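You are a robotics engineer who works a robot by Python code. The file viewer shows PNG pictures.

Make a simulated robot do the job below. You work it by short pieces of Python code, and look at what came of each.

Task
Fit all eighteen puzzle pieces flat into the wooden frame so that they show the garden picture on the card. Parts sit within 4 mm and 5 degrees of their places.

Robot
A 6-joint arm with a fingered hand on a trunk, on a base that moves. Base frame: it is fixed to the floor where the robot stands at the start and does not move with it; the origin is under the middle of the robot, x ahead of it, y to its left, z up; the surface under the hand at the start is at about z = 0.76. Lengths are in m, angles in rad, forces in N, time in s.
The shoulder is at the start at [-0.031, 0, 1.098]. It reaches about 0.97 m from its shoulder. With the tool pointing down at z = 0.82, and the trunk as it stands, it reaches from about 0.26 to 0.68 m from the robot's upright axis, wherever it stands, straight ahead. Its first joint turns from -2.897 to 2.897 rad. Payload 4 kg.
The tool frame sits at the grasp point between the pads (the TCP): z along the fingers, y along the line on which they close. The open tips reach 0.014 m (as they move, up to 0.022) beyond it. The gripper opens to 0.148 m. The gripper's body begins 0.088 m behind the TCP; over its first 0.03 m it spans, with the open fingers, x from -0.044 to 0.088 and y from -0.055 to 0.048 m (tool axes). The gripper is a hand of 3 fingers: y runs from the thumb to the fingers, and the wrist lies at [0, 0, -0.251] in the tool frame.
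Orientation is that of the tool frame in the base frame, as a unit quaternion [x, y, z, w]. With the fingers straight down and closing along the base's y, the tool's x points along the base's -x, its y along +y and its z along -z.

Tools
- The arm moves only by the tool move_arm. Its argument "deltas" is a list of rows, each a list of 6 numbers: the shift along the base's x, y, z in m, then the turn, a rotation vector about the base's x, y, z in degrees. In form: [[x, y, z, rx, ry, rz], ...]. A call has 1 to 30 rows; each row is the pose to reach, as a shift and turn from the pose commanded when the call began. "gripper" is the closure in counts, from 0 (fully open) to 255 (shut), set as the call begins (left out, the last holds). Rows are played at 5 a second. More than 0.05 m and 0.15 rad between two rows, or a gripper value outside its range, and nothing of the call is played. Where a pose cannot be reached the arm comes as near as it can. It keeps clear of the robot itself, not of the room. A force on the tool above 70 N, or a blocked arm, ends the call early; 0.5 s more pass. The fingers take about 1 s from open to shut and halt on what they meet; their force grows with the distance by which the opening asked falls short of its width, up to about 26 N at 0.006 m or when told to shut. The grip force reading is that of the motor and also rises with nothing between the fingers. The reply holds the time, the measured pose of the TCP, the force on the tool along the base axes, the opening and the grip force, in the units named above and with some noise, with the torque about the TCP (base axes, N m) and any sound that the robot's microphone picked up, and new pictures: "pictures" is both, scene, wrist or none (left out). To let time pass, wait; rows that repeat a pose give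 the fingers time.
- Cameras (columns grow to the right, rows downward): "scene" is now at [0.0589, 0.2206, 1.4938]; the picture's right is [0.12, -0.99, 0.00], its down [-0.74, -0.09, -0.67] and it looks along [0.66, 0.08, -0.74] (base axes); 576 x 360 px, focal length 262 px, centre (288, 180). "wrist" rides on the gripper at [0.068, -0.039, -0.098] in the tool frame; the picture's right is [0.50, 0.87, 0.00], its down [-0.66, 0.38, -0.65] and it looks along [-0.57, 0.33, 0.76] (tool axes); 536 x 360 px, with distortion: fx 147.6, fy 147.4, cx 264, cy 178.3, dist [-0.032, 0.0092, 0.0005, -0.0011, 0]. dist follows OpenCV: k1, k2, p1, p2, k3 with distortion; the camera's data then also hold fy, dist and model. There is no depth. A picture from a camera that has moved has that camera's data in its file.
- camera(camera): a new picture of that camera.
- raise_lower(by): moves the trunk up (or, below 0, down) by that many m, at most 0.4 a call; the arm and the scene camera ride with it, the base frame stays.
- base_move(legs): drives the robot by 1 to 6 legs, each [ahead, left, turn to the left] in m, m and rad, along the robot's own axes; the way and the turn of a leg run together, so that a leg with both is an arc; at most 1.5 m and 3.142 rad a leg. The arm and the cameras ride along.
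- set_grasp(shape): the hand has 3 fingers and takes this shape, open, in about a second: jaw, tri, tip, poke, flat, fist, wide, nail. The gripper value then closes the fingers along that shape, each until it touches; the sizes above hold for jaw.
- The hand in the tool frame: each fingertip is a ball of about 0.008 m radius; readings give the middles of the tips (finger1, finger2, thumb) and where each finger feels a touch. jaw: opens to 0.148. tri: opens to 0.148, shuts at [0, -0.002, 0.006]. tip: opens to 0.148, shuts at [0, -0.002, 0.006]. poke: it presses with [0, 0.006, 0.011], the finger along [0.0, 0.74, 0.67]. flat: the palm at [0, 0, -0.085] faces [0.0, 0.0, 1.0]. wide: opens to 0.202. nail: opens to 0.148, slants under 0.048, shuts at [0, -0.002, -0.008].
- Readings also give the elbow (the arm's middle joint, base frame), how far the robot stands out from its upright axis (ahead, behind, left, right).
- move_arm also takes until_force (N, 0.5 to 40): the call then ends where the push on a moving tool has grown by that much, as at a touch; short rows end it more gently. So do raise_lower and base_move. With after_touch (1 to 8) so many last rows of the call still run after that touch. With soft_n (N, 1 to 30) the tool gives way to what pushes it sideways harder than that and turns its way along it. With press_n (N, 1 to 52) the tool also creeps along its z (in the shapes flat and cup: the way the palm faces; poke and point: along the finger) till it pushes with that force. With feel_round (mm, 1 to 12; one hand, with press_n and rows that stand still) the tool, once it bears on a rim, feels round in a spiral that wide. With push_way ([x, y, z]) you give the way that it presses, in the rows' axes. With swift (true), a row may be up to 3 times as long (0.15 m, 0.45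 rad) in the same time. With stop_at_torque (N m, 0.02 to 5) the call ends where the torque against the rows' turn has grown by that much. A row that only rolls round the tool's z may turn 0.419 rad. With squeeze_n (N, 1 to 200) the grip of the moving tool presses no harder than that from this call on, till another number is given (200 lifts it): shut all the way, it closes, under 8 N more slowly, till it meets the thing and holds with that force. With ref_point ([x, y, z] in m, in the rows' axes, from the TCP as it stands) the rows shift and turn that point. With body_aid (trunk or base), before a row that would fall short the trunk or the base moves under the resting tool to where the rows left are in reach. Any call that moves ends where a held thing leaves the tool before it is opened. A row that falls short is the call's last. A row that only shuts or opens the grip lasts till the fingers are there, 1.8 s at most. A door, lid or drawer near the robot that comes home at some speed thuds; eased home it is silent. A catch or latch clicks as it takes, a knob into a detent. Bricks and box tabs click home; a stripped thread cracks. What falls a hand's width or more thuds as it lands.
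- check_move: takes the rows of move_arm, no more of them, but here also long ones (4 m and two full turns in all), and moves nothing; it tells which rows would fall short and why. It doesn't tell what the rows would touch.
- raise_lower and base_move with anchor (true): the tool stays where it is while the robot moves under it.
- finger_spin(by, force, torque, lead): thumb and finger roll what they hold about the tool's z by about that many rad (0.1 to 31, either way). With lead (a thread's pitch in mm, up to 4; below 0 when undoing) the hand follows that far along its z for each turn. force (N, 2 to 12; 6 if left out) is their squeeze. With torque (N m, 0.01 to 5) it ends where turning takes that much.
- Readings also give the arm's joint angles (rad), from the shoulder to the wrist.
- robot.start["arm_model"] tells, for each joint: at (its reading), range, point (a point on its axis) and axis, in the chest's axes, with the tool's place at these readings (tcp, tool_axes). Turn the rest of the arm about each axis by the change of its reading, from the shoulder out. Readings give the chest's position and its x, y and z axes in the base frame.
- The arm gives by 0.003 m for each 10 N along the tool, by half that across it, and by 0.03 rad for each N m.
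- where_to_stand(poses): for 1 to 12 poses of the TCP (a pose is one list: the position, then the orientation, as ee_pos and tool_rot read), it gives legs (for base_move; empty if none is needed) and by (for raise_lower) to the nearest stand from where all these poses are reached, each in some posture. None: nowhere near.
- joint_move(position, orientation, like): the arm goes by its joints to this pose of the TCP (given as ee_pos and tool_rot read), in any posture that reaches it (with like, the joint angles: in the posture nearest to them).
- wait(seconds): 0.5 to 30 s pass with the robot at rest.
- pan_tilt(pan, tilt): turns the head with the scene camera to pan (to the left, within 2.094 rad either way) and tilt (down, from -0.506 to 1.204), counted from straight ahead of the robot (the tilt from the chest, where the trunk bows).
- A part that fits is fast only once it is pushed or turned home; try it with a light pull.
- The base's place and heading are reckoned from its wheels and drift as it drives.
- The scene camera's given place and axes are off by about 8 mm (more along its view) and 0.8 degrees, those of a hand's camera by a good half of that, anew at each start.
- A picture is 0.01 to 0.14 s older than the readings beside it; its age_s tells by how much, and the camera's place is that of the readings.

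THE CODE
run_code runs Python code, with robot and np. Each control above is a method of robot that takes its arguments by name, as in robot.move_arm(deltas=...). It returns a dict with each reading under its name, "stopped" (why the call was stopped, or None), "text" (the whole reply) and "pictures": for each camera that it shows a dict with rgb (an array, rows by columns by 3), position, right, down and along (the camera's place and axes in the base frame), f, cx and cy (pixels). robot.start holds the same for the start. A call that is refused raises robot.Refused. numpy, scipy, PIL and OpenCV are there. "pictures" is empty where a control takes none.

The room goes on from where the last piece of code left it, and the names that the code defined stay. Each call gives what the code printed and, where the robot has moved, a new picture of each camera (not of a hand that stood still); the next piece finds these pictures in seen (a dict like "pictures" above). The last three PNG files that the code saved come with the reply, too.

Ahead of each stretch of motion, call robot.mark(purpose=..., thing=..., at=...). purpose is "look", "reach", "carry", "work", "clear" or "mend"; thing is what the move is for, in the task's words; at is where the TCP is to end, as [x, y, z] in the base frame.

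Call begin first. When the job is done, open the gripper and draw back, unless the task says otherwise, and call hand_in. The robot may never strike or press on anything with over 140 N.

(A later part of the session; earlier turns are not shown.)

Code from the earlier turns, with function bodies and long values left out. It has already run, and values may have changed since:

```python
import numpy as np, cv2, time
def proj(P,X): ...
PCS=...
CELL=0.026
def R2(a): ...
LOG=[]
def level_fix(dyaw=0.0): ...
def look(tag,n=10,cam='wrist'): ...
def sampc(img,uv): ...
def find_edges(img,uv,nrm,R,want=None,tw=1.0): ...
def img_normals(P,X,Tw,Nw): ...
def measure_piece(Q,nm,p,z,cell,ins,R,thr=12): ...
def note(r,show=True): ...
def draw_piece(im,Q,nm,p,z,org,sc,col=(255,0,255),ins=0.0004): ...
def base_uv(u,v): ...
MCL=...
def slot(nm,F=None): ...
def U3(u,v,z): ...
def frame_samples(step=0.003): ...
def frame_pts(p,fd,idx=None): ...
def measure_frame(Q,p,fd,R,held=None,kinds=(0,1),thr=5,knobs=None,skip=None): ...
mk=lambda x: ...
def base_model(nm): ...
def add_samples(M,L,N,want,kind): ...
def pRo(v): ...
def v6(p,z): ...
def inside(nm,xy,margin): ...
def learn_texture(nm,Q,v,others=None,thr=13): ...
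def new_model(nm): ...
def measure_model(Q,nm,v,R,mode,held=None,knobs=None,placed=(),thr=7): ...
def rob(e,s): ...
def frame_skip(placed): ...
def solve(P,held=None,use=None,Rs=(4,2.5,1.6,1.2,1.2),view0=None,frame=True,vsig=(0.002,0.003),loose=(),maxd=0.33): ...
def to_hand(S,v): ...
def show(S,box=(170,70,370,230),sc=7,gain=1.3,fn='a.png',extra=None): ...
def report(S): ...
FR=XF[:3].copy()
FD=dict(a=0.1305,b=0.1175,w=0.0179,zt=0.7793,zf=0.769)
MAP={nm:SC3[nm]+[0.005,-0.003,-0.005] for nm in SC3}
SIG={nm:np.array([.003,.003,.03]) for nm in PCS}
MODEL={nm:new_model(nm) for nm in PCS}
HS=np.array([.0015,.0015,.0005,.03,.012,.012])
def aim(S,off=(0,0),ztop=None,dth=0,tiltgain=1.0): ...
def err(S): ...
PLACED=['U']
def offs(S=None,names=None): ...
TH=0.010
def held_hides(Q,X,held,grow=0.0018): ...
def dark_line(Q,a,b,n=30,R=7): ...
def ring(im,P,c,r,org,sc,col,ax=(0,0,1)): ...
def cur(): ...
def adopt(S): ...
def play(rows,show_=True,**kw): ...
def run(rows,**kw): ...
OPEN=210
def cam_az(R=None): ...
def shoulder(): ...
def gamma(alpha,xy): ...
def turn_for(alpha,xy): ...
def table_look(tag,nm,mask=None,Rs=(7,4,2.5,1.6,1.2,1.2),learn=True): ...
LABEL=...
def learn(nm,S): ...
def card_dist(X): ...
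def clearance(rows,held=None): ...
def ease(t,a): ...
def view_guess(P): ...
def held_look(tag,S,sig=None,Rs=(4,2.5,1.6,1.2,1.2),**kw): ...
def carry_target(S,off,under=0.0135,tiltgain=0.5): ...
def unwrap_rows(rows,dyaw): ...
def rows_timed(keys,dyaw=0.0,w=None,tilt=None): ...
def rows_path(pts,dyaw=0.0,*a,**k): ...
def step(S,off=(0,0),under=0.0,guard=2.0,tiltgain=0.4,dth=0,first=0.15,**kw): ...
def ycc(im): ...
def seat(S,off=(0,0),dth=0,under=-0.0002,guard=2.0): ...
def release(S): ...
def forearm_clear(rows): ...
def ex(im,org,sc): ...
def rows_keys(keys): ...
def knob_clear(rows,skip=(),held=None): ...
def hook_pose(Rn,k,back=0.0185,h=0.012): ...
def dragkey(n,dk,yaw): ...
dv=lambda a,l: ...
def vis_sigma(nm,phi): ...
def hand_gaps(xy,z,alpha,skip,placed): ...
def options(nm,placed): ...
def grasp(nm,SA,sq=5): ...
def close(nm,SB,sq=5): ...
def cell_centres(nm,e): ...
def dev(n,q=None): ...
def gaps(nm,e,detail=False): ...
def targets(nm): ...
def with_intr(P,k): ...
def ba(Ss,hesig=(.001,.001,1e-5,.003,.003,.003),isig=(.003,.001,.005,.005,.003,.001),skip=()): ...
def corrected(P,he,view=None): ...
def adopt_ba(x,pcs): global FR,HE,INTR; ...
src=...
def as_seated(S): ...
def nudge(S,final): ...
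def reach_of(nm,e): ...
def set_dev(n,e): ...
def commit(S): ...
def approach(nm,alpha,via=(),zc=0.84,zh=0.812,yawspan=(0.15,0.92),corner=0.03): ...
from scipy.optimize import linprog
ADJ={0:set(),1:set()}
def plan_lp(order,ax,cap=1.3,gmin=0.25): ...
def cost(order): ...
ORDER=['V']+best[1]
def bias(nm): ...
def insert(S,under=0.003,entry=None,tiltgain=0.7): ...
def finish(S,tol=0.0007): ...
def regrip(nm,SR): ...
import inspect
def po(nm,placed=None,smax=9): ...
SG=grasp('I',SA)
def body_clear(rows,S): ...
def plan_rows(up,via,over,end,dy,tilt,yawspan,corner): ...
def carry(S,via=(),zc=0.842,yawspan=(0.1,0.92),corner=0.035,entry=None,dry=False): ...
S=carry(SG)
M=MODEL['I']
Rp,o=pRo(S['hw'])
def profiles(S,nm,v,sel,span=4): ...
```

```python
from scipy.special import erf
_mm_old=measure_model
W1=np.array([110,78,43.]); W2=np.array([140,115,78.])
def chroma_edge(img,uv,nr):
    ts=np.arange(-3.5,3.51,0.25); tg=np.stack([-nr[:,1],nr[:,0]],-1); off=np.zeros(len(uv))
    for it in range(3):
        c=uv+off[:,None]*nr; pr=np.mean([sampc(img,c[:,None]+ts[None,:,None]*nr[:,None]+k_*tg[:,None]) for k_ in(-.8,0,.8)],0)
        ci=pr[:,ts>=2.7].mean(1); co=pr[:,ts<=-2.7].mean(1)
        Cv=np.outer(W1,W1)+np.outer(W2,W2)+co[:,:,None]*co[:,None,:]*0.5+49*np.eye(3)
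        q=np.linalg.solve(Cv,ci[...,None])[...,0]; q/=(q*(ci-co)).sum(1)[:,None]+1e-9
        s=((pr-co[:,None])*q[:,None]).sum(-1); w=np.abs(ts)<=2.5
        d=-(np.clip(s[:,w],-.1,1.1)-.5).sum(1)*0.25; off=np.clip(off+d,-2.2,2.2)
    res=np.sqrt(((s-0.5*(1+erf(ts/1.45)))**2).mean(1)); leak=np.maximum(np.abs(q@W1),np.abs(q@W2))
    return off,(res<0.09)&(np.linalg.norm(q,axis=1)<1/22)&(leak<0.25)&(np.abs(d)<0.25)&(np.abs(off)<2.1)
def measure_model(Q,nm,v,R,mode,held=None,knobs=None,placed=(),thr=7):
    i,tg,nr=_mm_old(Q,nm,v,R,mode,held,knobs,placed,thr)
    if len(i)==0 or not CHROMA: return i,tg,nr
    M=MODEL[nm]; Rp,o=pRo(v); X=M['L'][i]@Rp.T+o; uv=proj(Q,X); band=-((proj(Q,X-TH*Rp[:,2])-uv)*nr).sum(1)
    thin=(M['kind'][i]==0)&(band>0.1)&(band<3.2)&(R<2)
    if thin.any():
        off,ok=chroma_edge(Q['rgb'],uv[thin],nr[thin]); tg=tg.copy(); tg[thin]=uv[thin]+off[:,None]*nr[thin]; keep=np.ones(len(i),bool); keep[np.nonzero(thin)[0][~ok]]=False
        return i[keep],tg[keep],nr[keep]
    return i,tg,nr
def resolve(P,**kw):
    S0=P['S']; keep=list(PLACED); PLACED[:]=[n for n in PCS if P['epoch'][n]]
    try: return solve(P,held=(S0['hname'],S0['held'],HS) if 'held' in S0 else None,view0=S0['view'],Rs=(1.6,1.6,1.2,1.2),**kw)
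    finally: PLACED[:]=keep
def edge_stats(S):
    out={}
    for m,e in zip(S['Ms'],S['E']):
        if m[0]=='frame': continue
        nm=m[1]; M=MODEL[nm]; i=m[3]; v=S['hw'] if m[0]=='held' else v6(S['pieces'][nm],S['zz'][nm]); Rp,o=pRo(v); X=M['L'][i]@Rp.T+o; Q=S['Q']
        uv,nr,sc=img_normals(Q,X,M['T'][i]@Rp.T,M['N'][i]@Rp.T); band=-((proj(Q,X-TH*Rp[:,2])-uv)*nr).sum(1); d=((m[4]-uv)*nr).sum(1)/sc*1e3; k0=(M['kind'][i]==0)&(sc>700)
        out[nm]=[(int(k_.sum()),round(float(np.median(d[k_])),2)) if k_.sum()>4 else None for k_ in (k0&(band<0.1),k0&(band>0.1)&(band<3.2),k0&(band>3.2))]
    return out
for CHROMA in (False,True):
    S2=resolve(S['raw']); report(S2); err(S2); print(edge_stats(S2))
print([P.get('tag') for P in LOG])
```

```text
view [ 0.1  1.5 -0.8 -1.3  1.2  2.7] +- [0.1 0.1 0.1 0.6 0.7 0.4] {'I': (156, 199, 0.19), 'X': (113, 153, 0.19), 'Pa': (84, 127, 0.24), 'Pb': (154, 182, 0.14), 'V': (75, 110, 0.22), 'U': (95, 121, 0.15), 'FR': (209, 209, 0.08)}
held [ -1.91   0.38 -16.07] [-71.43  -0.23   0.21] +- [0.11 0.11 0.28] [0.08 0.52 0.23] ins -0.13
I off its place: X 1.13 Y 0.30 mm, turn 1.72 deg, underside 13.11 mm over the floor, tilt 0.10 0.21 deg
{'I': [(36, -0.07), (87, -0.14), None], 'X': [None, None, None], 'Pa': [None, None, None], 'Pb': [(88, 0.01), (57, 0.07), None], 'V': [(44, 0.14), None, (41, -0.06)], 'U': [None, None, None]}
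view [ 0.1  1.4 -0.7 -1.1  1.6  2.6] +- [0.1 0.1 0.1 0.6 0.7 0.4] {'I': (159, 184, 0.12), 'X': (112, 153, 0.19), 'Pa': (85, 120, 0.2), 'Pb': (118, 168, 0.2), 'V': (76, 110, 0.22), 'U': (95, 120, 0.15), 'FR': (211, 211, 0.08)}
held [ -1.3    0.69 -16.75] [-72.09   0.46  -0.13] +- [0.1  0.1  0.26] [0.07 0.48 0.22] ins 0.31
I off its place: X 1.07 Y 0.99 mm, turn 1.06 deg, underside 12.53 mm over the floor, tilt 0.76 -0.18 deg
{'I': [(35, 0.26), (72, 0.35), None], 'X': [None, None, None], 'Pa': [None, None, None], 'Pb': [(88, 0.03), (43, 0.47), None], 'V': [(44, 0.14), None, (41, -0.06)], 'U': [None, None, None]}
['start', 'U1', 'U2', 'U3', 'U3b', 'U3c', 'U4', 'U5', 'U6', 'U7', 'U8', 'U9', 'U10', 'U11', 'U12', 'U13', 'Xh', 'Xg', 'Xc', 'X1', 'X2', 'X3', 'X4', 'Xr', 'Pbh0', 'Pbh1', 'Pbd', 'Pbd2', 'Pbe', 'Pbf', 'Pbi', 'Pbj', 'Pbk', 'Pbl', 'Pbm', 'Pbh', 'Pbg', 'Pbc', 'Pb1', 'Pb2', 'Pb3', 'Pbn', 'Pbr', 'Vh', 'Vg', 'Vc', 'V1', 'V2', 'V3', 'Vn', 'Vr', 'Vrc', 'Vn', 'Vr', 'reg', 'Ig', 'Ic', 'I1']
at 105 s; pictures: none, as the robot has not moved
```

```python
def edge_table(P,gam):
    S0=P['S']; Q=S0['Q']; img=((np.clip(Q['rgb'],0,255)/150.)**gam*150).astype(np.float32); out=[]
    global W1,W2
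    w1,w2=W1.copy(),W2.copy(); W1=(w1/150)**gam*150; W2=(w2/150)**gam*150
    for m,e in zip(S0['Ms'],S0['E']):
        if m[0]!='piece': continue
        nm=m[1]; M=MODEL[nm]; i=m[3]; i=i[M['kind'][i]==0]
        if len(i)<20: continue
        Rp,o=pRo(v6(S0['pieces'][nm],S0['zz'][nm])); X=M['L'][i]@Rp.T+o
        uv,nr,sc=img_normals(Q,X,M['T'][i]@Rp.T,M['N'][i]@Rp.T); band=-((proj(Q,X-TH*Rp[:,2])-uv)*nr).sum(1)
        off,ok=chroma_edge(img,uv,nr); ok&=sc>900
        ci=sampc(Q['rgb'],uv+nr*2.5); co=sampc(Q['rgb'],uv-nr*np.clip(band/2,0.9,2.5)[:,None])
        for j in np.nonzero(ok)[0]: out.append((band[j],off[j],sc[j]/1e3,ci[j].mean(),co[j].mean(),P['epoch'][nm]))
    W1,W2=w1,w2
    return np.array(out).reshape(-1,6)
Ps=[P for P in LOG if 'S' in P and 'Ms' in P['S'] and P.get('cam')=='wrist' and 'epoch' in P]
for gam in (1.0,1.6,2.2):
    T_=np.concatenate([edge_table(P,gam) for P in Ps]); print('gamma',gam,len(T_))
    for lab,kb in (('hidden',T_[:,0]<0.1),('thin',(T_[:,0]>0.1)&(T_[:,0]<3.2)),('wide',T_[:,0]>3.2)):
        print('  ',lab,[ (int(k_.sum()),round(float(np.median(T_[k_,1]/T_[k_,2])),2)) if k_.sum()>10 else None for k_ in [kb&(T_[:,4]/T_[:,3]>lo)&(T_[:,4]/T_[:,3]<=hi) for lo,hi in((0,.35),(.35,.6),(.6,.9),(.9,3))]])
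```

```text
gamma 1.0 3627
   hidden [(148, 0.13), (189, 0.11), (276, 0.08), (365, 0.12)]
   thin [(139, 0.37), (467, 0.57), (168, 0.61), (38, 0.79)]
   wide [(496, 0.41), (758, 0.55), (372, 0.77), (211, 1.09)]
gamma 1.6 3553
   hidden [(139, 0.27), (188, 0.19), (297, 0.17), (409, 0.06)]
   thin [(142, 0.52), (442, 0.57), (167, 0.6), (24, 0.62)]
   wide [(528, 0.53), (765, 0.62), (374, 0.66), (78, 0.85)]
gamma 2.2 3384
   hidden [(115, 0.35), (183, 0.26), (288, 0.24), (370, 0.1)]
   thin [(136, 0.57), (404, 0.6), (146, 0.66), (22, 0.54)]
   wide [(513, 0.61), (754, 0.69), (379, 0.57), (74, 0.76)]
at 105 s; pictures: none, as the robot has not moved
```

```python
def measure_model(Q,nm,v,R,mode,held=None,knobs=None,placed=(),thr=7):
    i,tg,nr=_mm_old(Q,nm,v,R,mode,held,knobs,placed,thr)
    if len(i)==0 or R>=2: return i,tg,nr
    M=MODEL[nm]; Rp,o=pRo(v); X=M['L'][i]@Rp.T+o; uv,_,sc=img_normals(Q,X,M['T'][i]@Rp.T,M['N'][i]@Rp.T); band=-((proj(Q,X-TH*Rp[:,2])-uv)*nr).sum(1)
    out=M['kind'][i]==0; vis=out&(band>0.1); tg=tg.copy(); keep=np.ones(len(i),bool)
    comp=np.where(out,np.where(vis,0.0002,-0.0002),0)*np.minimum(sc,1400); tg+=comp[:,None]*nr
    if vis.any():
        j=np.nonzero(vis)[0]; off,ok=chroma_edge(Q['rgb'],uv[j],nr[j]); ok&=sc[j]>700
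        tg[j[ok]]=uv[j[ok]]+(off-0.00033*np.minimum(sc[j],1400))[ok,None]*nr[j[ok]]; keep[j[~ok&(band[j]<2.5)&(sc[j]>700)]]=False
    return i[keep],tg[keep],nr[keep]
def resolve(P,Rs=(1.6,1.6,1.2,1.2),**kw):
    S0=P['S']; keep=list(PLACED); km=dict(MAP); ks=dict(SIG); PLACED[:]=[n for n in PCS if P['epoch'][n]]
    for n in S0['pieces']: MAP[n]=S0['pieces'][n].copy(); SIG[n]=np.array([.001,.001,.01])
    try:
        S=solve(P,held=(S0['hname'],S0['held'],HS) if 'held' in S0 else None,view0=S0['view'],Rs=Rs,use=list(S0['pieces']),**kw); S['raw']=P; return S
    finally: PLACED[:]=keep; MAP.update(km); SIG.update(ks)
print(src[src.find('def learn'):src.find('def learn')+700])
TAG={P.get('tag'):P for P in LOG}
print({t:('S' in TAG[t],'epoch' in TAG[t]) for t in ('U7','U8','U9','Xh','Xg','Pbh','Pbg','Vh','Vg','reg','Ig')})
OLDM={n:MODEL[n] for n in MODEL}
for nm,tags in (('I',('Ig','reg')),('V',('Vg','Vh')),('Pb',('Pbg','Pbh')),('X',('Xg','Xh'))):
    MODEL[nm]=new_model(nm); SS=[resolve(TAG[t]) for t in tags]
    for t,S_ in zip(tags,SS): print(nm,t,((S_['pieces'][nm]-TAG[t]['S']['pieces'][nm])*[1e3,1e3,57.3]).round(2),S_['stat'][nm],edge_stats(S_)[nm])
    print('learned',[learn(nm,S_) for S_ in SS])
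S2=resolve(TAG['I1']); report(S2); err(S2); print(edge_stats(S2)); offs(S2,PLACED)
```

```text
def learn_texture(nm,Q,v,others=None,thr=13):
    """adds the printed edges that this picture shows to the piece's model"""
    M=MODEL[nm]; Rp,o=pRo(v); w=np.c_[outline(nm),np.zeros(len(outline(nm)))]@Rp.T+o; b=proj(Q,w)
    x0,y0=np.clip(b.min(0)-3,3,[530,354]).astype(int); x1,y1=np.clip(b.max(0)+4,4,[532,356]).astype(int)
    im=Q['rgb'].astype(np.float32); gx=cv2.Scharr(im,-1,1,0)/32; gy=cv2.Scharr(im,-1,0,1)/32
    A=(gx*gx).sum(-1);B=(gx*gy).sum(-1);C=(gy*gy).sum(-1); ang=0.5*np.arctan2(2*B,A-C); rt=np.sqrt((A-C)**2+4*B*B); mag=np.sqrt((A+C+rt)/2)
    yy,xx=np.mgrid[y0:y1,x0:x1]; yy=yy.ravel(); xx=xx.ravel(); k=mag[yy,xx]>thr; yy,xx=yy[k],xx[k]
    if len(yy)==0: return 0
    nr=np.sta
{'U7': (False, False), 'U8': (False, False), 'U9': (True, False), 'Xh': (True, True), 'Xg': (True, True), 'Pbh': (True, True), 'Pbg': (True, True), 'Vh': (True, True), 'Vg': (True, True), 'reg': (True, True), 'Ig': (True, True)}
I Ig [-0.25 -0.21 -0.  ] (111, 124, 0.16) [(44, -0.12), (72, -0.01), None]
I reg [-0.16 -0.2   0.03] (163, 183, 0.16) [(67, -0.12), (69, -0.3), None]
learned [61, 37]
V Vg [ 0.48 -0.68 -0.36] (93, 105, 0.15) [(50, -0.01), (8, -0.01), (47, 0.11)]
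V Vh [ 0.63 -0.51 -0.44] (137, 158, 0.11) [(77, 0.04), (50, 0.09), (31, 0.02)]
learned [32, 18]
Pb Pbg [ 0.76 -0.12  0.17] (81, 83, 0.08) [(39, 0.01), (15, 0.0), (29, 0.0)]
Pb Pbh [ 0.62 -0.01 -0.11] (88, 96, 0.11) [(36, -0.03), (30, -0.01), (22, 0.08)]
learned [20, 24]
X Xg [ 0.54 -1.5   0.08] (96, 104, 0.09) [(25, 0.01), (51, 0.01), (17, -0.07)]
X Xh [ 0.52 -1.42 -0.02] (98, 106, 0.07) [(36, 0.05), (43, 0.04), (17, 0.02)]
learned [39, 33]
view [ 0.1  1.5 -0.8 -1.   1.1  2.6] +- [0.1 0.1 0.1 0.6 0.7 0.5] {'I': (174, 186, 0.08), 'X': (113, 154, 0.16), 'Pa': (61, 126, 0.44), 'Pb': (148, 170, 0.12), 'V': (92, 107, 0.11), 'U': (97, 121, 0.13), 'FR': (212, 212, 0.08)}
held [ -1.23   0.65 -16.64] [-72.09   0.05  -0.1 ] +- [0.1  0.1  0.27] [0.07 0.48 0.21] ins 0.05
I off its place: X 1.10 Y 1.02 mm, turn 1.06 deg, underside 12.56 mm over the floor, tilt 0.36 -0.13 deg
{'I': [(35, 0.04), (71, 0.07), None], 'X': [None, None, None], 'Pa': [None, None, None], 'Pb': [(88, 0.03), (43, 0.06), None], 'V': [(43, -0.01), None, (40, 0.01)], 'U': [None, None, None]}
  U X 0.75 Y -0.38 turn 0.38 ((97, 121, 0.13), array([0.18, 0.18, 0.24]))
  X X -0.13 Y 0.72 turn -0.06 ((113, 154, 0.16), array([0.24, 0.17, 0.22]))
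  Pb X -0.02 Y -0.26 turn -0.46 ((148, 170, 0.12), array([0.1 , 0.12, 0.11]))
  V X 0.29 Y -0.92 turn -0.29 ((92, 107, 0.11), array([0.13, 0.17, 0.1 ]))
at 105 s; pictures: none, as the robot has not moved
```

```python
def remeasure(Ps,names,write=True):
    acc={n:[] for n in names}
    for P in Ps:
        S_=resolve(P); line=P['tag']+': '
        for n in names:
            st=S_['stat'].get(n)
            if n in S_['pieces'] and st and P['epoch'][n] and st[0]>=30 and st[0]>0.6*st[1]:
                d=dev(n,S_['pieces'][n]); dist=np.linalg.norm(S_['pieces'][n][:2]-S_['Q']['position'][:2]); sd=S_['psd'][n]*max(1,dist/0.09)
                acc[n].append((d,1/sd**2)); line+='%s %s (%d,%.2f)  '%(n,(d*[1e3,1e3,57.3]).round(2),st[0],dist)
        print(line)
    for n in names:
        if acc[n]:
            d=sum(a_*w_ for a_,w_ in acc[n])/sum(w_ for a_,w_ in acc[n]); print(n,'was',(dev(n)*[1e3,1e3,57.3]).round(2),'now',(d*[1e3,1e3,57.3]).round(2))
            if write: set_dev(n,d*[1e3,1e3,57.3])
remeasure([TAG[t] for t in ('Xr','Pb1','Pbr','V1','V2','Vr','reg','Ig','I1')],PLACED)
```

```text
Xr: U [ 1.05 -0.07 -0.12] (44,0.13)  X [ 0.46  0.54 -0.11] (91,0.08)  
Pb1: X [0.02 0.72 0.06] (87,0.28)  
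Pbr: X [-0.63  0.67 -0.11] (83,0.28)  Pb [-0.1  -0.14 -0.31] (84,0.08)  
V1: U [ 1.12 -0.04 -0.05] (59,0.13)  Pb [-0.38 -0.45 -0.68] (45,0.11)  
V2: U [ 1.19  0.09 -0.06] (58,0.14)  Pb [-0.35  0.19 -0.59] (46,0.11)  
Vr: U [ 1.25 -0.29 -0.1 ] (51,0.13)  Pb [ 0.03  0.14 -0.65] (46,0.11)  V [-0.26 -0.96 -0.13] (96,0.08)  
reg: Pb [-0.07 -0.3  -0.79] (163,0.17)  V [-0.37 -0.91 -0.12] (162,0.32)  
Ig: Pb [-0.01 -0.58 -1.04] (147,0.16)  V [-0.97 -1.29 -0.48] (95,0.32)  
I1: U [ 0.75 -0.38  0.38] (97,0.29)  X [-0.13  0.72 -0.06] (113,0.26)  Pb [-0.02 -0.26 -0.46] (148,0.06)  V [ 0.29 -0.92 -0.29] (92,0.19)  
U was [ 0.76 -0.15  0.13] now [ 1.09 -0.1  -0.07]
X was [ 0.1  0.7 -0.1] now [ 0.43  0.59 -0.11]
Pb was [-0.16 -0.47 -0.49] now [-0.1  -0.2  -0.56]
V was [-0.29 -0.55  0.16] now [-0.17 -0.95 -0.18]
at 105 s; pictures: none, as the robot has not moved
```

```python
P=TAG['I1']; S=solve(P,held=('I',S2['held'],HS),view0=S2['view'],Rs=(1.6,1.2,1.2)); S['raw']=P; P['S']=S; S['err']=err(S); adopt(S)
S=insert(S)
if S['under']<0.005: S,ok=finish(S)
show(S,(170,0,370,200),5)
```

```text
I off its place: X 1.07 Y 1.07 mm, turn 1.05 deg, underside 12.41 mm over the floor, tilt 0.62 -0.20 deg
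I entry [ 0.6  0.6 -0. ] {'wall': 1.45} final [-0.5  0.  -0. ] {'wall': 0.35}
cmd [-0.52  0.48 -9.4 ] [-0.43  0.14 -1.05]
t 105.4 tcp [0.6428 0.6844 0.7996] aim-read [ 0.9 -0.1 -1. ] yaw -7.8 F [-0.5, 0.8, -2.0] gap 0.0087 grip 4.9 touches 3 q7 -0.864 
view [ 0.5 -0.2 -0.3  0.   1.5  2.7] +- [0.  0.1 0.1 0.6 0.6 0.4] {'I': (182, 192, 0.09), 'X': (120, 154, 0.18), 'Pa': (72, 119, 0.23), 'Pb': (143, 171, 0.1), 'V': (78, 90, 0.11), 'U': (97, 122, 0.13), 'FR': (213, 213, 0.08)}
held [ -1.24   0.59 -16.73] [-72.12   0.2   -0.26] +- [0.09 0.09 0.25] [0.07 0.46 0.21] ins 0.10
I off its place: X 0.74 Y 0.10 mm, turn -0.00 deg, underside 3.77 mm over the floor, tilt -0.10 0.03 deg
gaps now {'wall': 0.95}
I entry [ 0.6  0.6 -0. ] {'wall': 1.45} final [-0.5  0.  -0. ] {'wall': 0.35}
cmd [-0.32  1.21 -3.87] [0. 0. 0.]
t 106.2 tcp [0.6435 0.683  0.796 ] aim-read [-0.5  2.3 -0.5] yaw -7.8 F [-0.2, 0.3, 0.3] gap 0.0086 grip 5.0 touches 3 q7 -0.862 
view [-0.4  1.9 -0.5  0.3  1.1  3.4] +- [0.  0.1 0.1 0.6 0.6 0.4] {'I': (152, 192, 0.17), 'X': (113, 157, 0.18), 'Pa': (69, 120, 0.3), 'Pb': (141, 164, 0.12), 'V': (62, 72, 0.11), 'U': (96, 121, 0.13), 'FR': (204, 205, 0.08)}
held [ -1.06   1.18 -16.79] [-72.62   1.03   0.03] +- [0.1  0.11 0.28] [0.07 0.53 0.21] ins -0.25
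I off its place: X -0.51 Y 0.33 mm, turn -0.48 deg, underside -0.13 mm over the floor, tilt 0.75 0.24 deg
I off its place: X -0.13 Y 0.18 mm, turn -0.49 deg, underside -0.00 mm over the floor, tilt 0.01 -0.01 deg
(131, 141, 0.09) {'wall': 0.16}
miss 0.97
nudge [-0.23  0.34  0.  ] [0.   0.   0.49]
t 106.6 tcp [0.6418 0.6829 0.7939] aim-read [1.  2.2 1.6] yaw -7.4 F [0.5, -0.1, 2.6] gap 0.0087 grip 4.8 touches 3 q7 -0.869 
I off its place: X 0.16 Y 0.23 mm, turn -0.77 deg, underside -0.01 mm over the floor, tilt 0.00 -0.00 deg
(130, 141, 0.08) {'wall': 0.14}
miss 1.58
at 107 s; pictures: scene, wrist, a.png
```

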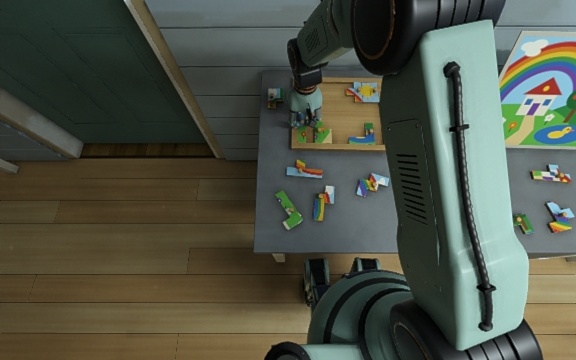

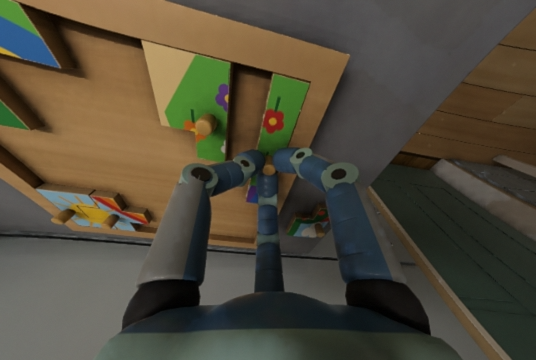

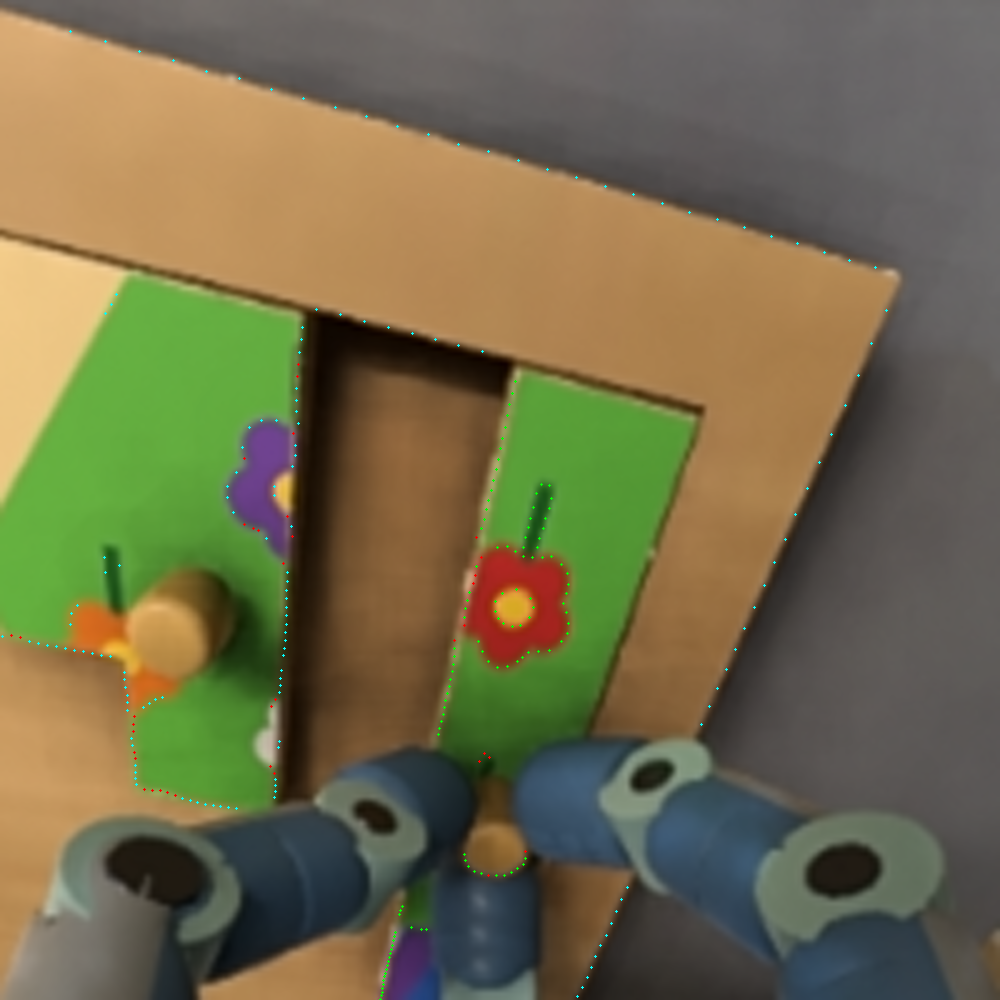

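```python
def shove(S,dX,dY,dz=0.0,dth=0.0,guard=2.0):
    d=R2(FR[2])@np.array([dX,dY])*1e-3; r=play([[d[0],d[1],dz*1e-3,0,0,dth]],until_force=guard)
    P=look(S['hname']+'n'); P['mask']=MCL; P['epoch']={n:int(n in PLACED) for n in PCS}
    return as_seated(dict(raw=P,hname=S['hname'],held=S['held'],view=view_guess(P)*0.7))
print(S['tcp'],S['held'][:3]*1e3)
S=shove(S,-1.3,-0.2,0.5); print(S['tcp'],S['held'][:3]*1e3); offs(S,['Pb'])
```

```text
[0.64316127 0.68454979 0.79526365] [ -1.06395472   0.77205576 -16.4575096 ]
t 107.7 tcp [0.6435 0.6858 0.7961] aim-read [0. 0. 0.] yaw -7.3 F [0.8, -2.4, 1.9] gap 0.0088 grip 4.7 touches 3 q7 -0.867 ["stopped in row 1: the force on the tool changed by as much as was asked; the commanded pose now lies on the row's line, as far along as the tool got"]
I off its place: X -0.98 Y 0.27 mm, turn 0.06 deg, underside 0.00 mm over the floor, tilt 0.00 -0.02 deg
(132, 138, 0.09) {'wall': -0.2}
[0.64279275 0.68644236 0.79544527] [ -0.77056192   0.06356932 -16.63186005]
  Pb X -0.02 Y -0.30 turn -0.46 ((137, 169, 0.11), array([0.09, 0.11, 0.1 ]))
at 108 s; pictures: scene, wrist
```

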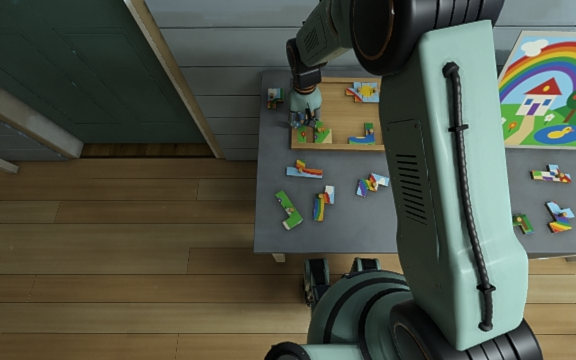

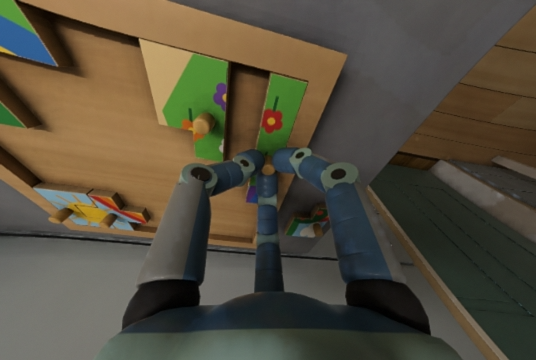

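```python
S=release(S)
```

```text
t 108.7 tcp [0.6423 0.6863 0.7963] aim-read [ 0.4  0.2 -0.9] yaw -7.3 F [0.2, 0.5, -0.4] gap 0.0251 grip 0.1 touches 0 q7 -0.867 ['mean force: [0.26, -1.17, 0.5]']
view [ 0.2  0.8 -1.2  2.1 -0.7  2.4] +- [0.  0.1 0.1 0.5 0.6 0.4] {'I': (134, 141, 0.08), 'X': (90, 131, 0.23), 'Pa': (88, 143, 0.17), 'Pb': (127, 142, 0.11), 'V': (49, 57, 0.1), 'U': (97, 123, 0.13), 'FR': (200, 200, 0.07)}
  U X 0.89 Y -0.35 turn 0.21 ((97, 123, 0.13), array([0.18, 0.18, 0.23]))
  X X 0.06 Y 0.59 turn -0.04 ((90, 131, 0.23), array([0.24, 0.18, 0.22]))
  Pb X 0.09 Y -0.25 turn -0.39 ((127, 142, 0.11), array([0.1 , 0.11, 0.11]))
  V X 0.46 Y -0.85 turn -0.27 ((49, 57, 0.1), array([0.15, 0.16, 0.13]))
  I X -0.87 Y 0.15 turn 0.04 ((134, 141, 0.08), array([0.1 , 0.09, 0.07]))
at 109 s; pictures: scene, wrist
```

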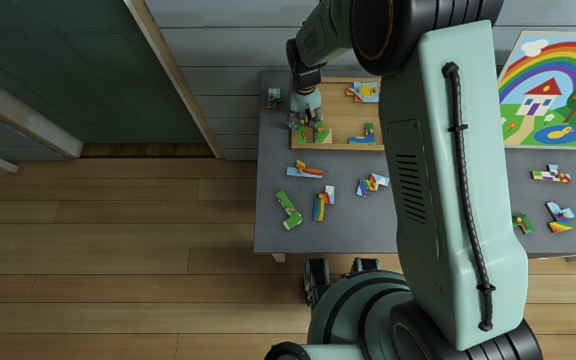

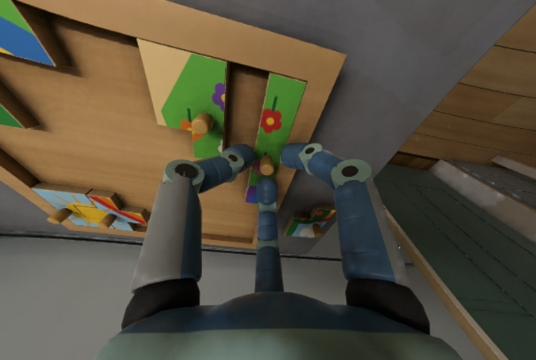

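```python
INSG=0.0005
def gaps(nm,e,detail=False):
    c=cell_centres(nm,e); g={'wall':np.minimum(FD['a']-np.abs(c[...,0]),FD['b']-np.abs(c[...,1])).min(-1)-CELL/2+INSG-np.abs(np.asarray(e)[...,2])*CELL/2}
    for n in PLACED:
        if n==nm: continue
        dn=dev(n); o=cell_centres(n,dn); g[n]=np.abs(c[...,:,None,:]-o).max(-1).min((-1,-2))-CELL+2*INSG-np.abs(np.asarray(e)[...,2]-dn[2])*CELL/2
    if detail: return {n:round(float(v)*1e3,2) for n,v in g.items() if v<0.005}
    return np.min(list(g.values()),0)
def plan_lp(order,ax,cap=1.6,gmin=0.25):
    fix={n:dev(n)[ax]*1e3 for n in PLACED}; fix['H']=0.; fix['Lo']=0.; m=len(order); ix={n:i for i,n in enumerate(order)}
    A=[];b=[]
    def row(lo,hi,vlo,vhi,extra,rhs):
        a=np.zeros(6*m); c=1.0-rhs
        if lo in ix: a[vlo*m+ix[lo]]+=1
        else: c-=fix[lo]
        if hi in ix: a[vhi*m+ix[hi]]-=1
        else: c+=fix[hi]
        for j,w in extra: a[j]+=w
        A.append(a); b.append(c)
    for lo,hi in ADJ[ax]:
        if lo not in ix and hi not in ix: continue
        late=lo if ix.get(lo,-1)>ix.get(hi,-1) else hi; j=ix[late]
        row(lo,hi,0,0,[(5*m+j,-1)],gmin); row(lo,hi,int(late==lo),int(late==hi),[(2*m+j,1),(3*m+j,1)],0)
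    for j in range(m):
        for sgn in(1,-1): a=np.zeros(6*m); a[j]=sgn; a[4*m+j]=-1; A.append(a); b.append(0)
    c=np.r_[np.zeros(2*m),np.full(m,-4.),np.full(m,-1.),np.full(m,0.15),np.full(m,20.)]
    r=linprog(c,A,b,bounds=[(-1.5,1.5)]*m+[(-2.5,2.5)]*m+[(-1,1.15)]*m+[(0,cap-1.15)]*m+[(0,2)]*m+[(0,2)]*m,method='highs')
    return r.fun,r.x[:m],r.x[2*m:3*m]+r.x[3*m:4*m]
def bias(nm):
    o=[nm]+[n for n in ORDER if n not in PLACED and n!=nm]; keep=list(PLACED)
    if nm in PLACED: PLACED.remove(nm)
    b=np.array([plan_lp(o,0)[1][0],plan_lp(o,1)[1][0]])*1e-3; PLACED[:]=keep; return np.clip(b,-0.001,0.001)
def plan(order=None):
    o=[n for n in (order or ORDER) if n not in PLACED]; a_,b_=plan_lp(o,0),plan_lp(o,1); print('cost %.2f'%(a_[0]+b_[0]))
    for j,n in enumerate(o): print('%-3s final %5.2f %5.2f room %.2f %.2f'%(n,a_[1][j],b_[1][j],a_[2][j],b_[2][j]))
set_dev('I',[-0.93,0.2,0.05]); offs(None,PLACED) if False else print({n:(dev(n)*[1e3,1e3,57.3]).round(2).tolist() for n in PLACED})
plan(); print(np.degrees(cam_az()), gamma(cam_az(),cur()[0]))
po('Ya',smax=0.45)
```

```text
{'U': [1.09, -0.1, -0.07], 'X': [0.43, 0.59, -0.11], 'Pb': [0.07, -0.25, -0.42], 'V': [-0.17, -0.95, -0.18], 'I': [-0.93, 0.2, 0.05]}
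cost -122.99
Ya  final  0.45 -0.00 room 1.60 0.71
La  final -0.00 -0.25 room 1.50 1.60
Pa  final -0.00  0.65 room 1.60 1.60
Na  final  1.20  0.20 room 1.60 1.60
Fa  final -0.00 -0.00 room 1.60 1.60
Yb  final -0.62 -1.00 room 1.60 1.13
W   final -0.62 -0.00 room 1.60 1.00
Nb  final  0.58 -0.75 room 0.88 1.60
Lb  final -0.00 -0.00 room 1.09 1.33
Za  final  0.58  0.45 room 1.60 1.60
Fb  final -1.37  0.45 room 1.60 1.60
Zb  final  0.58  0.45 room 1.60 1.60
T   final -0.00 -0.00 room 1.25 1.60
-157.13388081448895 173.30359561808604
{'al': -90.0, 'A1': 270.0, 'A2': 94.036, 'sig': 0.226, 'knob': 0.013, 'wall': 0.012}
{'al': -85.0, 'A1': 275.0, 'A2': 99.036, 'sig': 0.249, 'knob': 0.015, 'wall': 0.014}
{'al': -80.0, 'A1': 280.0, 'A2': 104.036, 'sig': 0.23, 'knob': 0.018, 'wall': 0.016}
{'al': -75.0, 'A1': 285.0, 'A2': 109.036, 'sig': 0.238, 'knob': 0.02, 'wall': 0.019}
{'al': -70.0, 'A1': 290.0, 'A2': 114.036, 'sig': 0.251, 'knob': 0.023, 'wall': 0.021}
{'al': -65.0, 'A1': 295.0, 'A2': 119.036, 'sig': 0.263, 'knob': 0.026, 'wall': 0.021}
{'al': -60.0, 'A1': 300.0, 'A2': 124.036, 'sig': 0.264, 'knob': 0.029, 'wall': 0.021}
{'al': -55.0, 'A1': 305.0, 'A2': 129.036, 'sig': 0.268, 'knob': 0.032, 'wall': 0.021}
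{'al': -50.0, 'A1': 310.0, 'A2': 134.036, 'sig': 0.272, 'knob': 0.035, 'wall': 0.021}
{'al': -45.0, 'A1': 315.0, 'A2': 139.036, 'sig': 0.27, 'knob': 0.032, 'wall': 0.021}
{'al': 35.0, 'A1': 35.0, 'A2': 219.036, 'sig': 0.369, 'knob': 0.015, 'wall': 0.014}
{'al': 40.0, 'A1': 40.0, 'A2': 224.036, 'sig': 0.327, 'knob': 0.018, 'wall': 0.016}
{'al': 45.0, 'A1': 45.0, 'A2': 229.036, 'sig': 0.31, 'knob': 0.02, 'wall': 0.019}
{'al': 50.0, 'A1': 50.0, 'A2': 234.036, 'sig': 0.304, 'knob': 0.023, 'wall': 0.021}
{'al': 55.0, 'A1': 55.0, 'A2': 239.036, 'sig': 0.28, 'knob': 0.026, 'wall': 0.021}
{'al': 60.0, 'A1': 60.0, 'A2': 244.036, 'sig': 0.261, 'knob': 0.029, 'wall': 0.021}
{'al': 65.0, 'A1': 65.0, 'A2': 249.036, 'sig': 0.263, 'knob': 0.032, 'wall': 0.021}
{'al': 70.0, 'A1': 70.0, 'A2': 254.036, 'sig': 0.278, 'knob': 0.035, 'wall': 0.021}
{'al': 75.0, 'A1': 75.0, 'A2': 259.036, 'sig': 0.287, 'knob': 0.032, 'wall': 0.021}
{'al': 80.0, 'A1': 80.0, 'A2': 264.036, 'sig': 0.292, 'knob': 0.029, 'wall': 0.021}
{'al': 85.0, 'A1': 85.0, 'A2': 269.036, 'sig': 0.295, 'knob': 0.026, 'wall': 0.021}
{'al': 90.0, 'A1': 90.0, 'A2': 274.036, 'sig': 0.301, 'knob': 0.023, 'wall': 0.02}
{'al': 100.0, 'A1': 100.0, 'A2': 284.036, 'sig': 0.312, 'knob': 0.017, 'wall': 0.015}
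{'al': 105.0, 'A1': 105.0, 'A2': 289.036, 'sig': 0.311, 'knob': 0.015, 'wall': 0.012}
at 109 s; pictures: none, as the robot has not moved
```

```python
def cur_A():
    p,R=cur(); sh=shoulder(); return gamma(cam_az(R),p)+np.degrees(np.arctan2(p[1]-sh[1],p[0]-sh[0]))
OPT={}
def dp(order,smax=0.36,ws=250,verbose=True):
    placed=list(PLACED); st=[(0,cur_A(),[])]; last=cur()[0][:2]
    for n in order:
        key=(n,frozenset(placed))
        if key not in OPT: OPT[key]=options(n,placed)
        o=[q for q in OPT[key] if q['sig']<smax and q['knob']>0.006] or sorted(OPT[key],key=lambda q:q['sig'])[:6]
        free=np.linalg.norm(MAP[n][:2]-last)/0.04*8   # turn that the way there hides anyway
        cost=lambda a_,q:max(abs(q['A1']-a_)-free,0)+0.3*abs(q['A1']-a_)+abs(q['A2']-q['A1'])+ws*q['sig']
        st=[min(((c_+cost(a_,q),q['A2'],h+[q]) for c_,a_,h in st),key=lambda z:z[0]) for q in o]; placed.append(n); last=slot(n)[:2]
    c_,a_,h=min(st,key=lambda z:z[0]); a_=cur_A()
    if verbose:
        for n,q in zip(order,h): print('%-3s al %4d  turn in %5.0f carry %5.0f  A2 %4.0f sig %.2f knob %.3f wall %.3f'%(n,q['al'],q['A1']-a_,q['A2']-q['A1'],q['A2'],q['sig'],q['knob'],q['wall'])); a_=q['A2']
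    return c_
rest=[n for n in ORDER if n not in PLACED]
print(dp(rest)); o2=['La','Ya']+rest[2:]; print(dp(o2))
```

```text
Ya  al  -90  turn in    67 carry  -176  A2   94 sig 0.23 knob 0.013 wall 0.012
La  al   80  turn in   -14 carry   145  A2  225 sig 0.28 knob 0.007 wall 0.169
Pa  al -125  turn in    10 carry   -91  A2  144 sig 0.27 knob 0.013 wall 0.065
Na  al -175  turn in    41 carry    95  A2  280 sig 0.24 knob 0.045 wall 0.040
Fa  al -160  turn in   -80 carry  -105  A2   95 sig 0.26 knob 0.030 wall 0.087
Yb  al   90  turn in    -5 carry    95  A2  185 sig 0.23 knob 0.026 wall 0.111
W   al  165  turn in   -20 carry   108  A2  273 sig 0.33 knob 0.006 wall 0.043
Nb  al  165  turn in  -108 carry   -91  A2   74 sig 0.36 knob 0.033 wall 0.190
Lb  al    5  turn in   -69 carry   135  A2  140 sig 0.29 knob 0.015 wall 0.180
Za  al  140  turn in    -0 carry    -1  A2  139 sig 0.29 knob 0.015 wall 0.100
Fb  al  130  turn in    -9 carry   149  A2  279 sig 0.32 knob 0.011 wall 0.094
Zb  al -140  turn in   -59 carry   -11  A2  209 sig 0.33 knob 0.007 wall 0.141
T   al -120  turn in    31 carry  -169  A2   71 sig 0.26 knob 0.009 wall 0.164
2491.4346389573916
La  al   80  turn in  -123 carry   145  A2  225 sig 0.28 knob 0.007 wall 0.169
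Ya  al  -90  turn in    45 carry  -176  A2   94 sig 0.23 knob 0.013 wall 0.012
Pa  al  165  turn in    71 carry   -91  A2   74 sig 0.36 knob 0.014 wall 0.058
Na  al    0  turn in   -74 carry    95  A2   95 sig 0.30 knob 0.035 wall 0.036
Fa  al   90  turn in    -5 carry  -105  A2  -15 sig 0.31 knob 0.031 wall 0.055
Yb  al  -45  turn in   -30 carry    95  A2   50 sig 0.31 knob 0.021 wall 0.092
W   al   50  turn in    -0 carry   108  A2  158 sig 0.30 knob 0.008 wall 0.040
Nb  al  165  turn in     7 carry   -91  A2   74 sig 0.36 knob 0.033 wall 0.190
Lb  al    5  turn in   -69 carry   135  A2  140 sig 0.29 knob 0.015 wall 0.180
Za  al  140  turn in    -0 carry    -1  A2  139 sig 0.29 knob 0.015 wall 0.100
Fb  al  130  turn in    -9 carry   149  A2  279 sig 0.32 knob 0.011 wall 0.094
Zb  al -140  turn in   -59 carry   -11  A2  209 sig 0.33 knob 0.007 wall 0.141
T   al -120  turn in    31 carry  -169  A2   71 sig 0.26 knob 0.009 wall 0.164
2626.64188456064
at 109 s; pictures: none, as the robot has not moved
```

```python
def approach(nm,alpha,via=(),zc=0.84,zh=0.812,yawspan=(0.15,0.92),corner=0.03,dry=False):
    p,R=cur(); k=MAP[nm]; dy=turn_for(np.radians(alpha),k)
    rows=plan_rows([p[0],p[1],zc],via,[k[0],k[1],zc],[k[0],k[1],zh],dy,level_fix(dy),yawspan,corner)
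    w,c=clearance(rows); kc=knob_clear(rows); print('rows',len(rows),'turn %.0f'%np.degrees(dy),'wall %.3f card %.3f forearm %.3f knobs %.4f'%(w.min(),c.min(),forearm_clear(rows).min(),kc.min()))
    if dry: return rows
    assert w.min()>0.008 and c.min()>0.02 and kc.min()>0.002,(w.round(3),c.round(3),kc.round(3))
    robot.mark(purpose="reach",thing=LABEL[nm],at=[float(k[0]),float(k[1]),0.787])
    run(rows,gripper=OPEN); SIG[nm]=np.maximum(SIG[nm],[.003,.003,.03])
    S=table_look(nm+'h',nm); st=S['stat'][nm]; assert st[0]>60 and st[0]>0.7*st[1],st
    return S
print(LABEL)
SA=approach('Ya',-80); SG=grasp('Ya',SA); show(SG,(150,20,400,240),4)
```

```text
{'I': 'puzzle piece (I, left edge with flowers)', 'W': 'puzzle piece (W, top left corner)', 'Na': 'puzzle piece (N, cloud and rainbow)', 'Ya': 'puzzle piece (Y, top of the rainbow)', 'X': 'puzzle piece (X, sun and rainbow)', 'U': 'puzzle piece (U, sun)', 'Za': 'puzzle piece (Z, rainbow and tree)', 'Pa': 'puzzle piece (P, cloud and hill)', 'Fa': 'puzzle piece (F, left of the rainbow)', 'Fb': 'puzzle piece (F, roof and sky)', 'Yb': 'puzzle piece (Y, house)', 'La': 'puzzle piece (L, lawn with flowers)', 'Pb': 'puzzle piece (P, lawn and path)', 'T': 'puzzle piece (T, path and house)', 'Zb': 'puzzle piece (Z, tree trunk)', 'Lb': 'puzzle piece (L, right edge with flower)', 'V': 'puzzle piece (V, pond)', 'Nb': 'puzzle piece (N, duck)'}
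rows 14 turn 77 wall 0.159 card 0.424 forearm 0.503 knobs 0.0048
t 111.9 tcp [0.4851 0.6611 0.8107] aim-read [0.7 0.5 1.3] yaw 69.8 F [-0.2, -0.2, 0.6] gap 0.0258 grip 0.1 touches 0 q7 -1.953 
view [ 0.3  0.4 -0.4 -1.2 -1.9  1.2] +- [0.1 0.3 0.1 1.2 0.6 1.1] {'I': (173, 202, 0.14), 'Na': (191, 214, 0.15), 'Ya': (156, 159, 0.15), 'Pa': (94, 161, 0.34), 'La': (118, 129, 0.11), 'Pb': (145, 179, 0.17), 'FR': (111, 111, 0.09)}
Ya at [0.4858 0.6619] 96.2 knob in tool [-0.5 -0.1 39.5]
t 113.0 tcp [0.4876 0.6609 0.7887] aim-read [-1.9  1.4 -2. ] yaw 69.6 F [0.8, -0.1, 0.3] gap 0.0258 grip 0.1 touches 0 q7 -1.957 
view [-0.5  1.2 -1.5 -1.4 -1.7  2.3] +- [0.1 0.3 0.1 1.3 0.5 1.1] {'I': (170, 201, 0.18), 'Na': (144, 174, 0.12), 'Ya': (119, 120, 0.15), 'Pa': (80, 160, 0.4), 'La': (106, 122, 0.12), 'Pb': (94, 117, 0.15), 'FR': (85, 85, 0.07)}
Ya at [0.4858 0.662 ] 96.1 knob in tool [ 0.7  1.1 16.3]
learned 71 11
t 114.3 tcp [0.4876 0.661  0.7891] aim-read [-0.5  1.1 -1.9] yaw 69.6 F [0.3, 0.6, 0.0] gap 0.0092 grip 4.9 touches 3 q7 -1.957 ['mean force: [0.03, 0.14, -0.07]']
view [-0.6  1.3 -1.7 -1.9 -1.8  2.2] +- [0.1 0.2 0.1 0.8 0.4 0.7] {'Ya': (201, 210, 0.12), 'I': (163, 202, 0.14), 'Na': (142, 173, 0.15), 'Pa': (95, 161, 0.3), 'La': (101, 123, 0.17), 'Pb': (98, 119, 0.16), 'FR': (97, 98, 0.07)}
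held [ -0.73   0.84 -16.3 ] [28.29 -0.35  0.16] +- [0.11 0.09 0.21] [0.08 0.34 0.35] ins -0.24
at 114 s; pictures: scene, wrist, a.png
```

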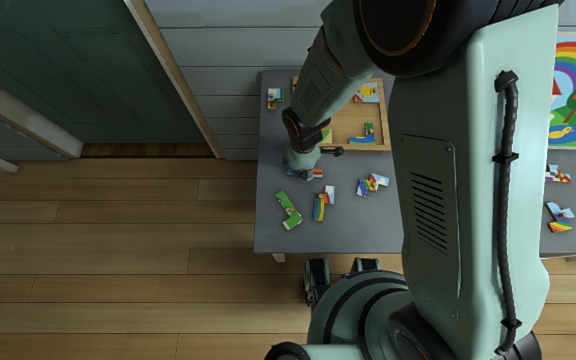

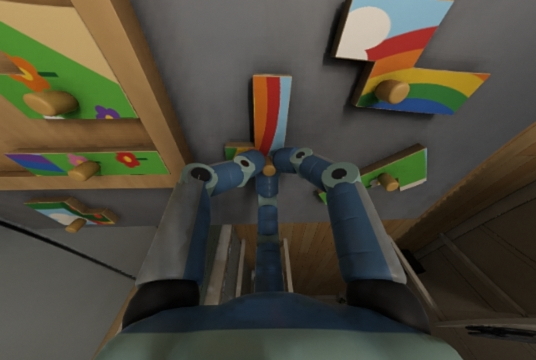

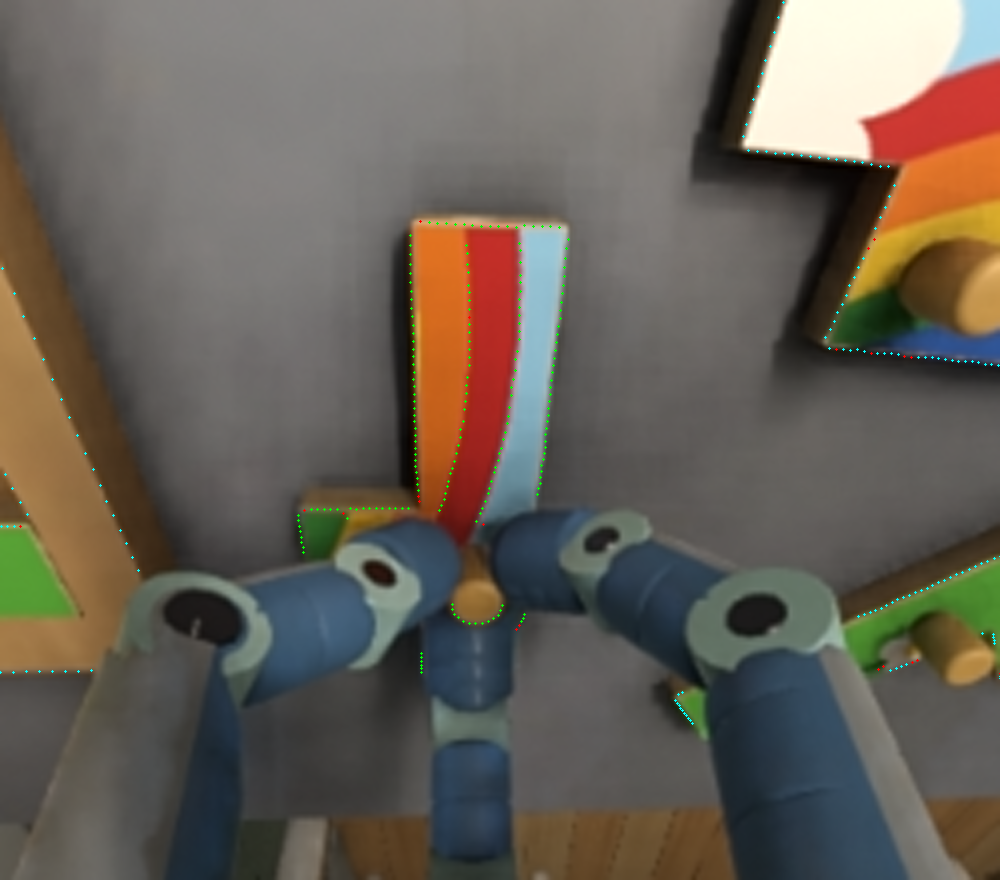

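```python
ent=np.array([-0.028,-0.0015,0]); print(gaps('Ya',ent,True))
S=carry(SG,entry=ent); show(S,(130,20,400,240),4)
```

```text
{'wall': 2.5, 'X': 3.4}
rows 27 turn -178 wall 0.017 card 0.342 forearm 0.389 knobs 0.0231 body [29 31 40 45 44 41 39 39 39 39 39 40 40 40 40 40 41 41 41 41 41 41 41 35 24 12  4]
t 120.2 tcp [0.8109 0.6128 0.8088] aim-read [ 0.  -0.6 -0.2] yaw -107.9 F [0.1, 0.1, -0.6] gap 0.009 grip 4.9 touches 3 q7 0.618 
view [-0.3 -0.6 -0.3 -1.1 -0.   0.4] +- [0.1 0.2 0.2 0.8 0.9 0.6] {'Ya': (152, 197, 0.21), 'I': (41, 44, 0.1), 'X': (82, 95, 0.1), 'Pb': (122, 129, 0.13), 'V': (122, 146, 0.13), 'U': (72, 86, 0.13), 'FR': (199, 199, 0.06)}
held [ -0.95   1.14 -16.13] [29.21 -0.09  0.91] +- [0.16 0.1  0.26] [0.12 0.45 0.53] ins -0.18
Ya off its place: X -28.19 Y -1.43 mm, turn 1.08 deg, underside 13.56 mm over the floor, tilt 0.78 -0.29 deg
  U X 1.23 Y -0.24 turn 0.06 ((72, 86, 0.13), array([0.16, 0.33, 0.28]))
  X X 0.25 Y 0.71 turn 0.01 ((82, 95, 0.1), array([0.15, 0.24, 0.23]))
  Pb X -0.10 Y -0.33 turn -0.72 ((122, 129, 0.13), array([0.17, 0.22, 0.12]))
  V X -0.47 Y -0.82 turn -0.07 ((122, 146, 0.13), array([0.21, 0.23, 0.24]))
  I X -1.13 Y -0.01 turn -0.15 ((41, 44, 0.1), array([0.23, 0.22, 0.1 ]))
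gaps now {'wall': 1.7, 'X': 3.35}
at 120 s; pictures: scene, wrist, a.png
```

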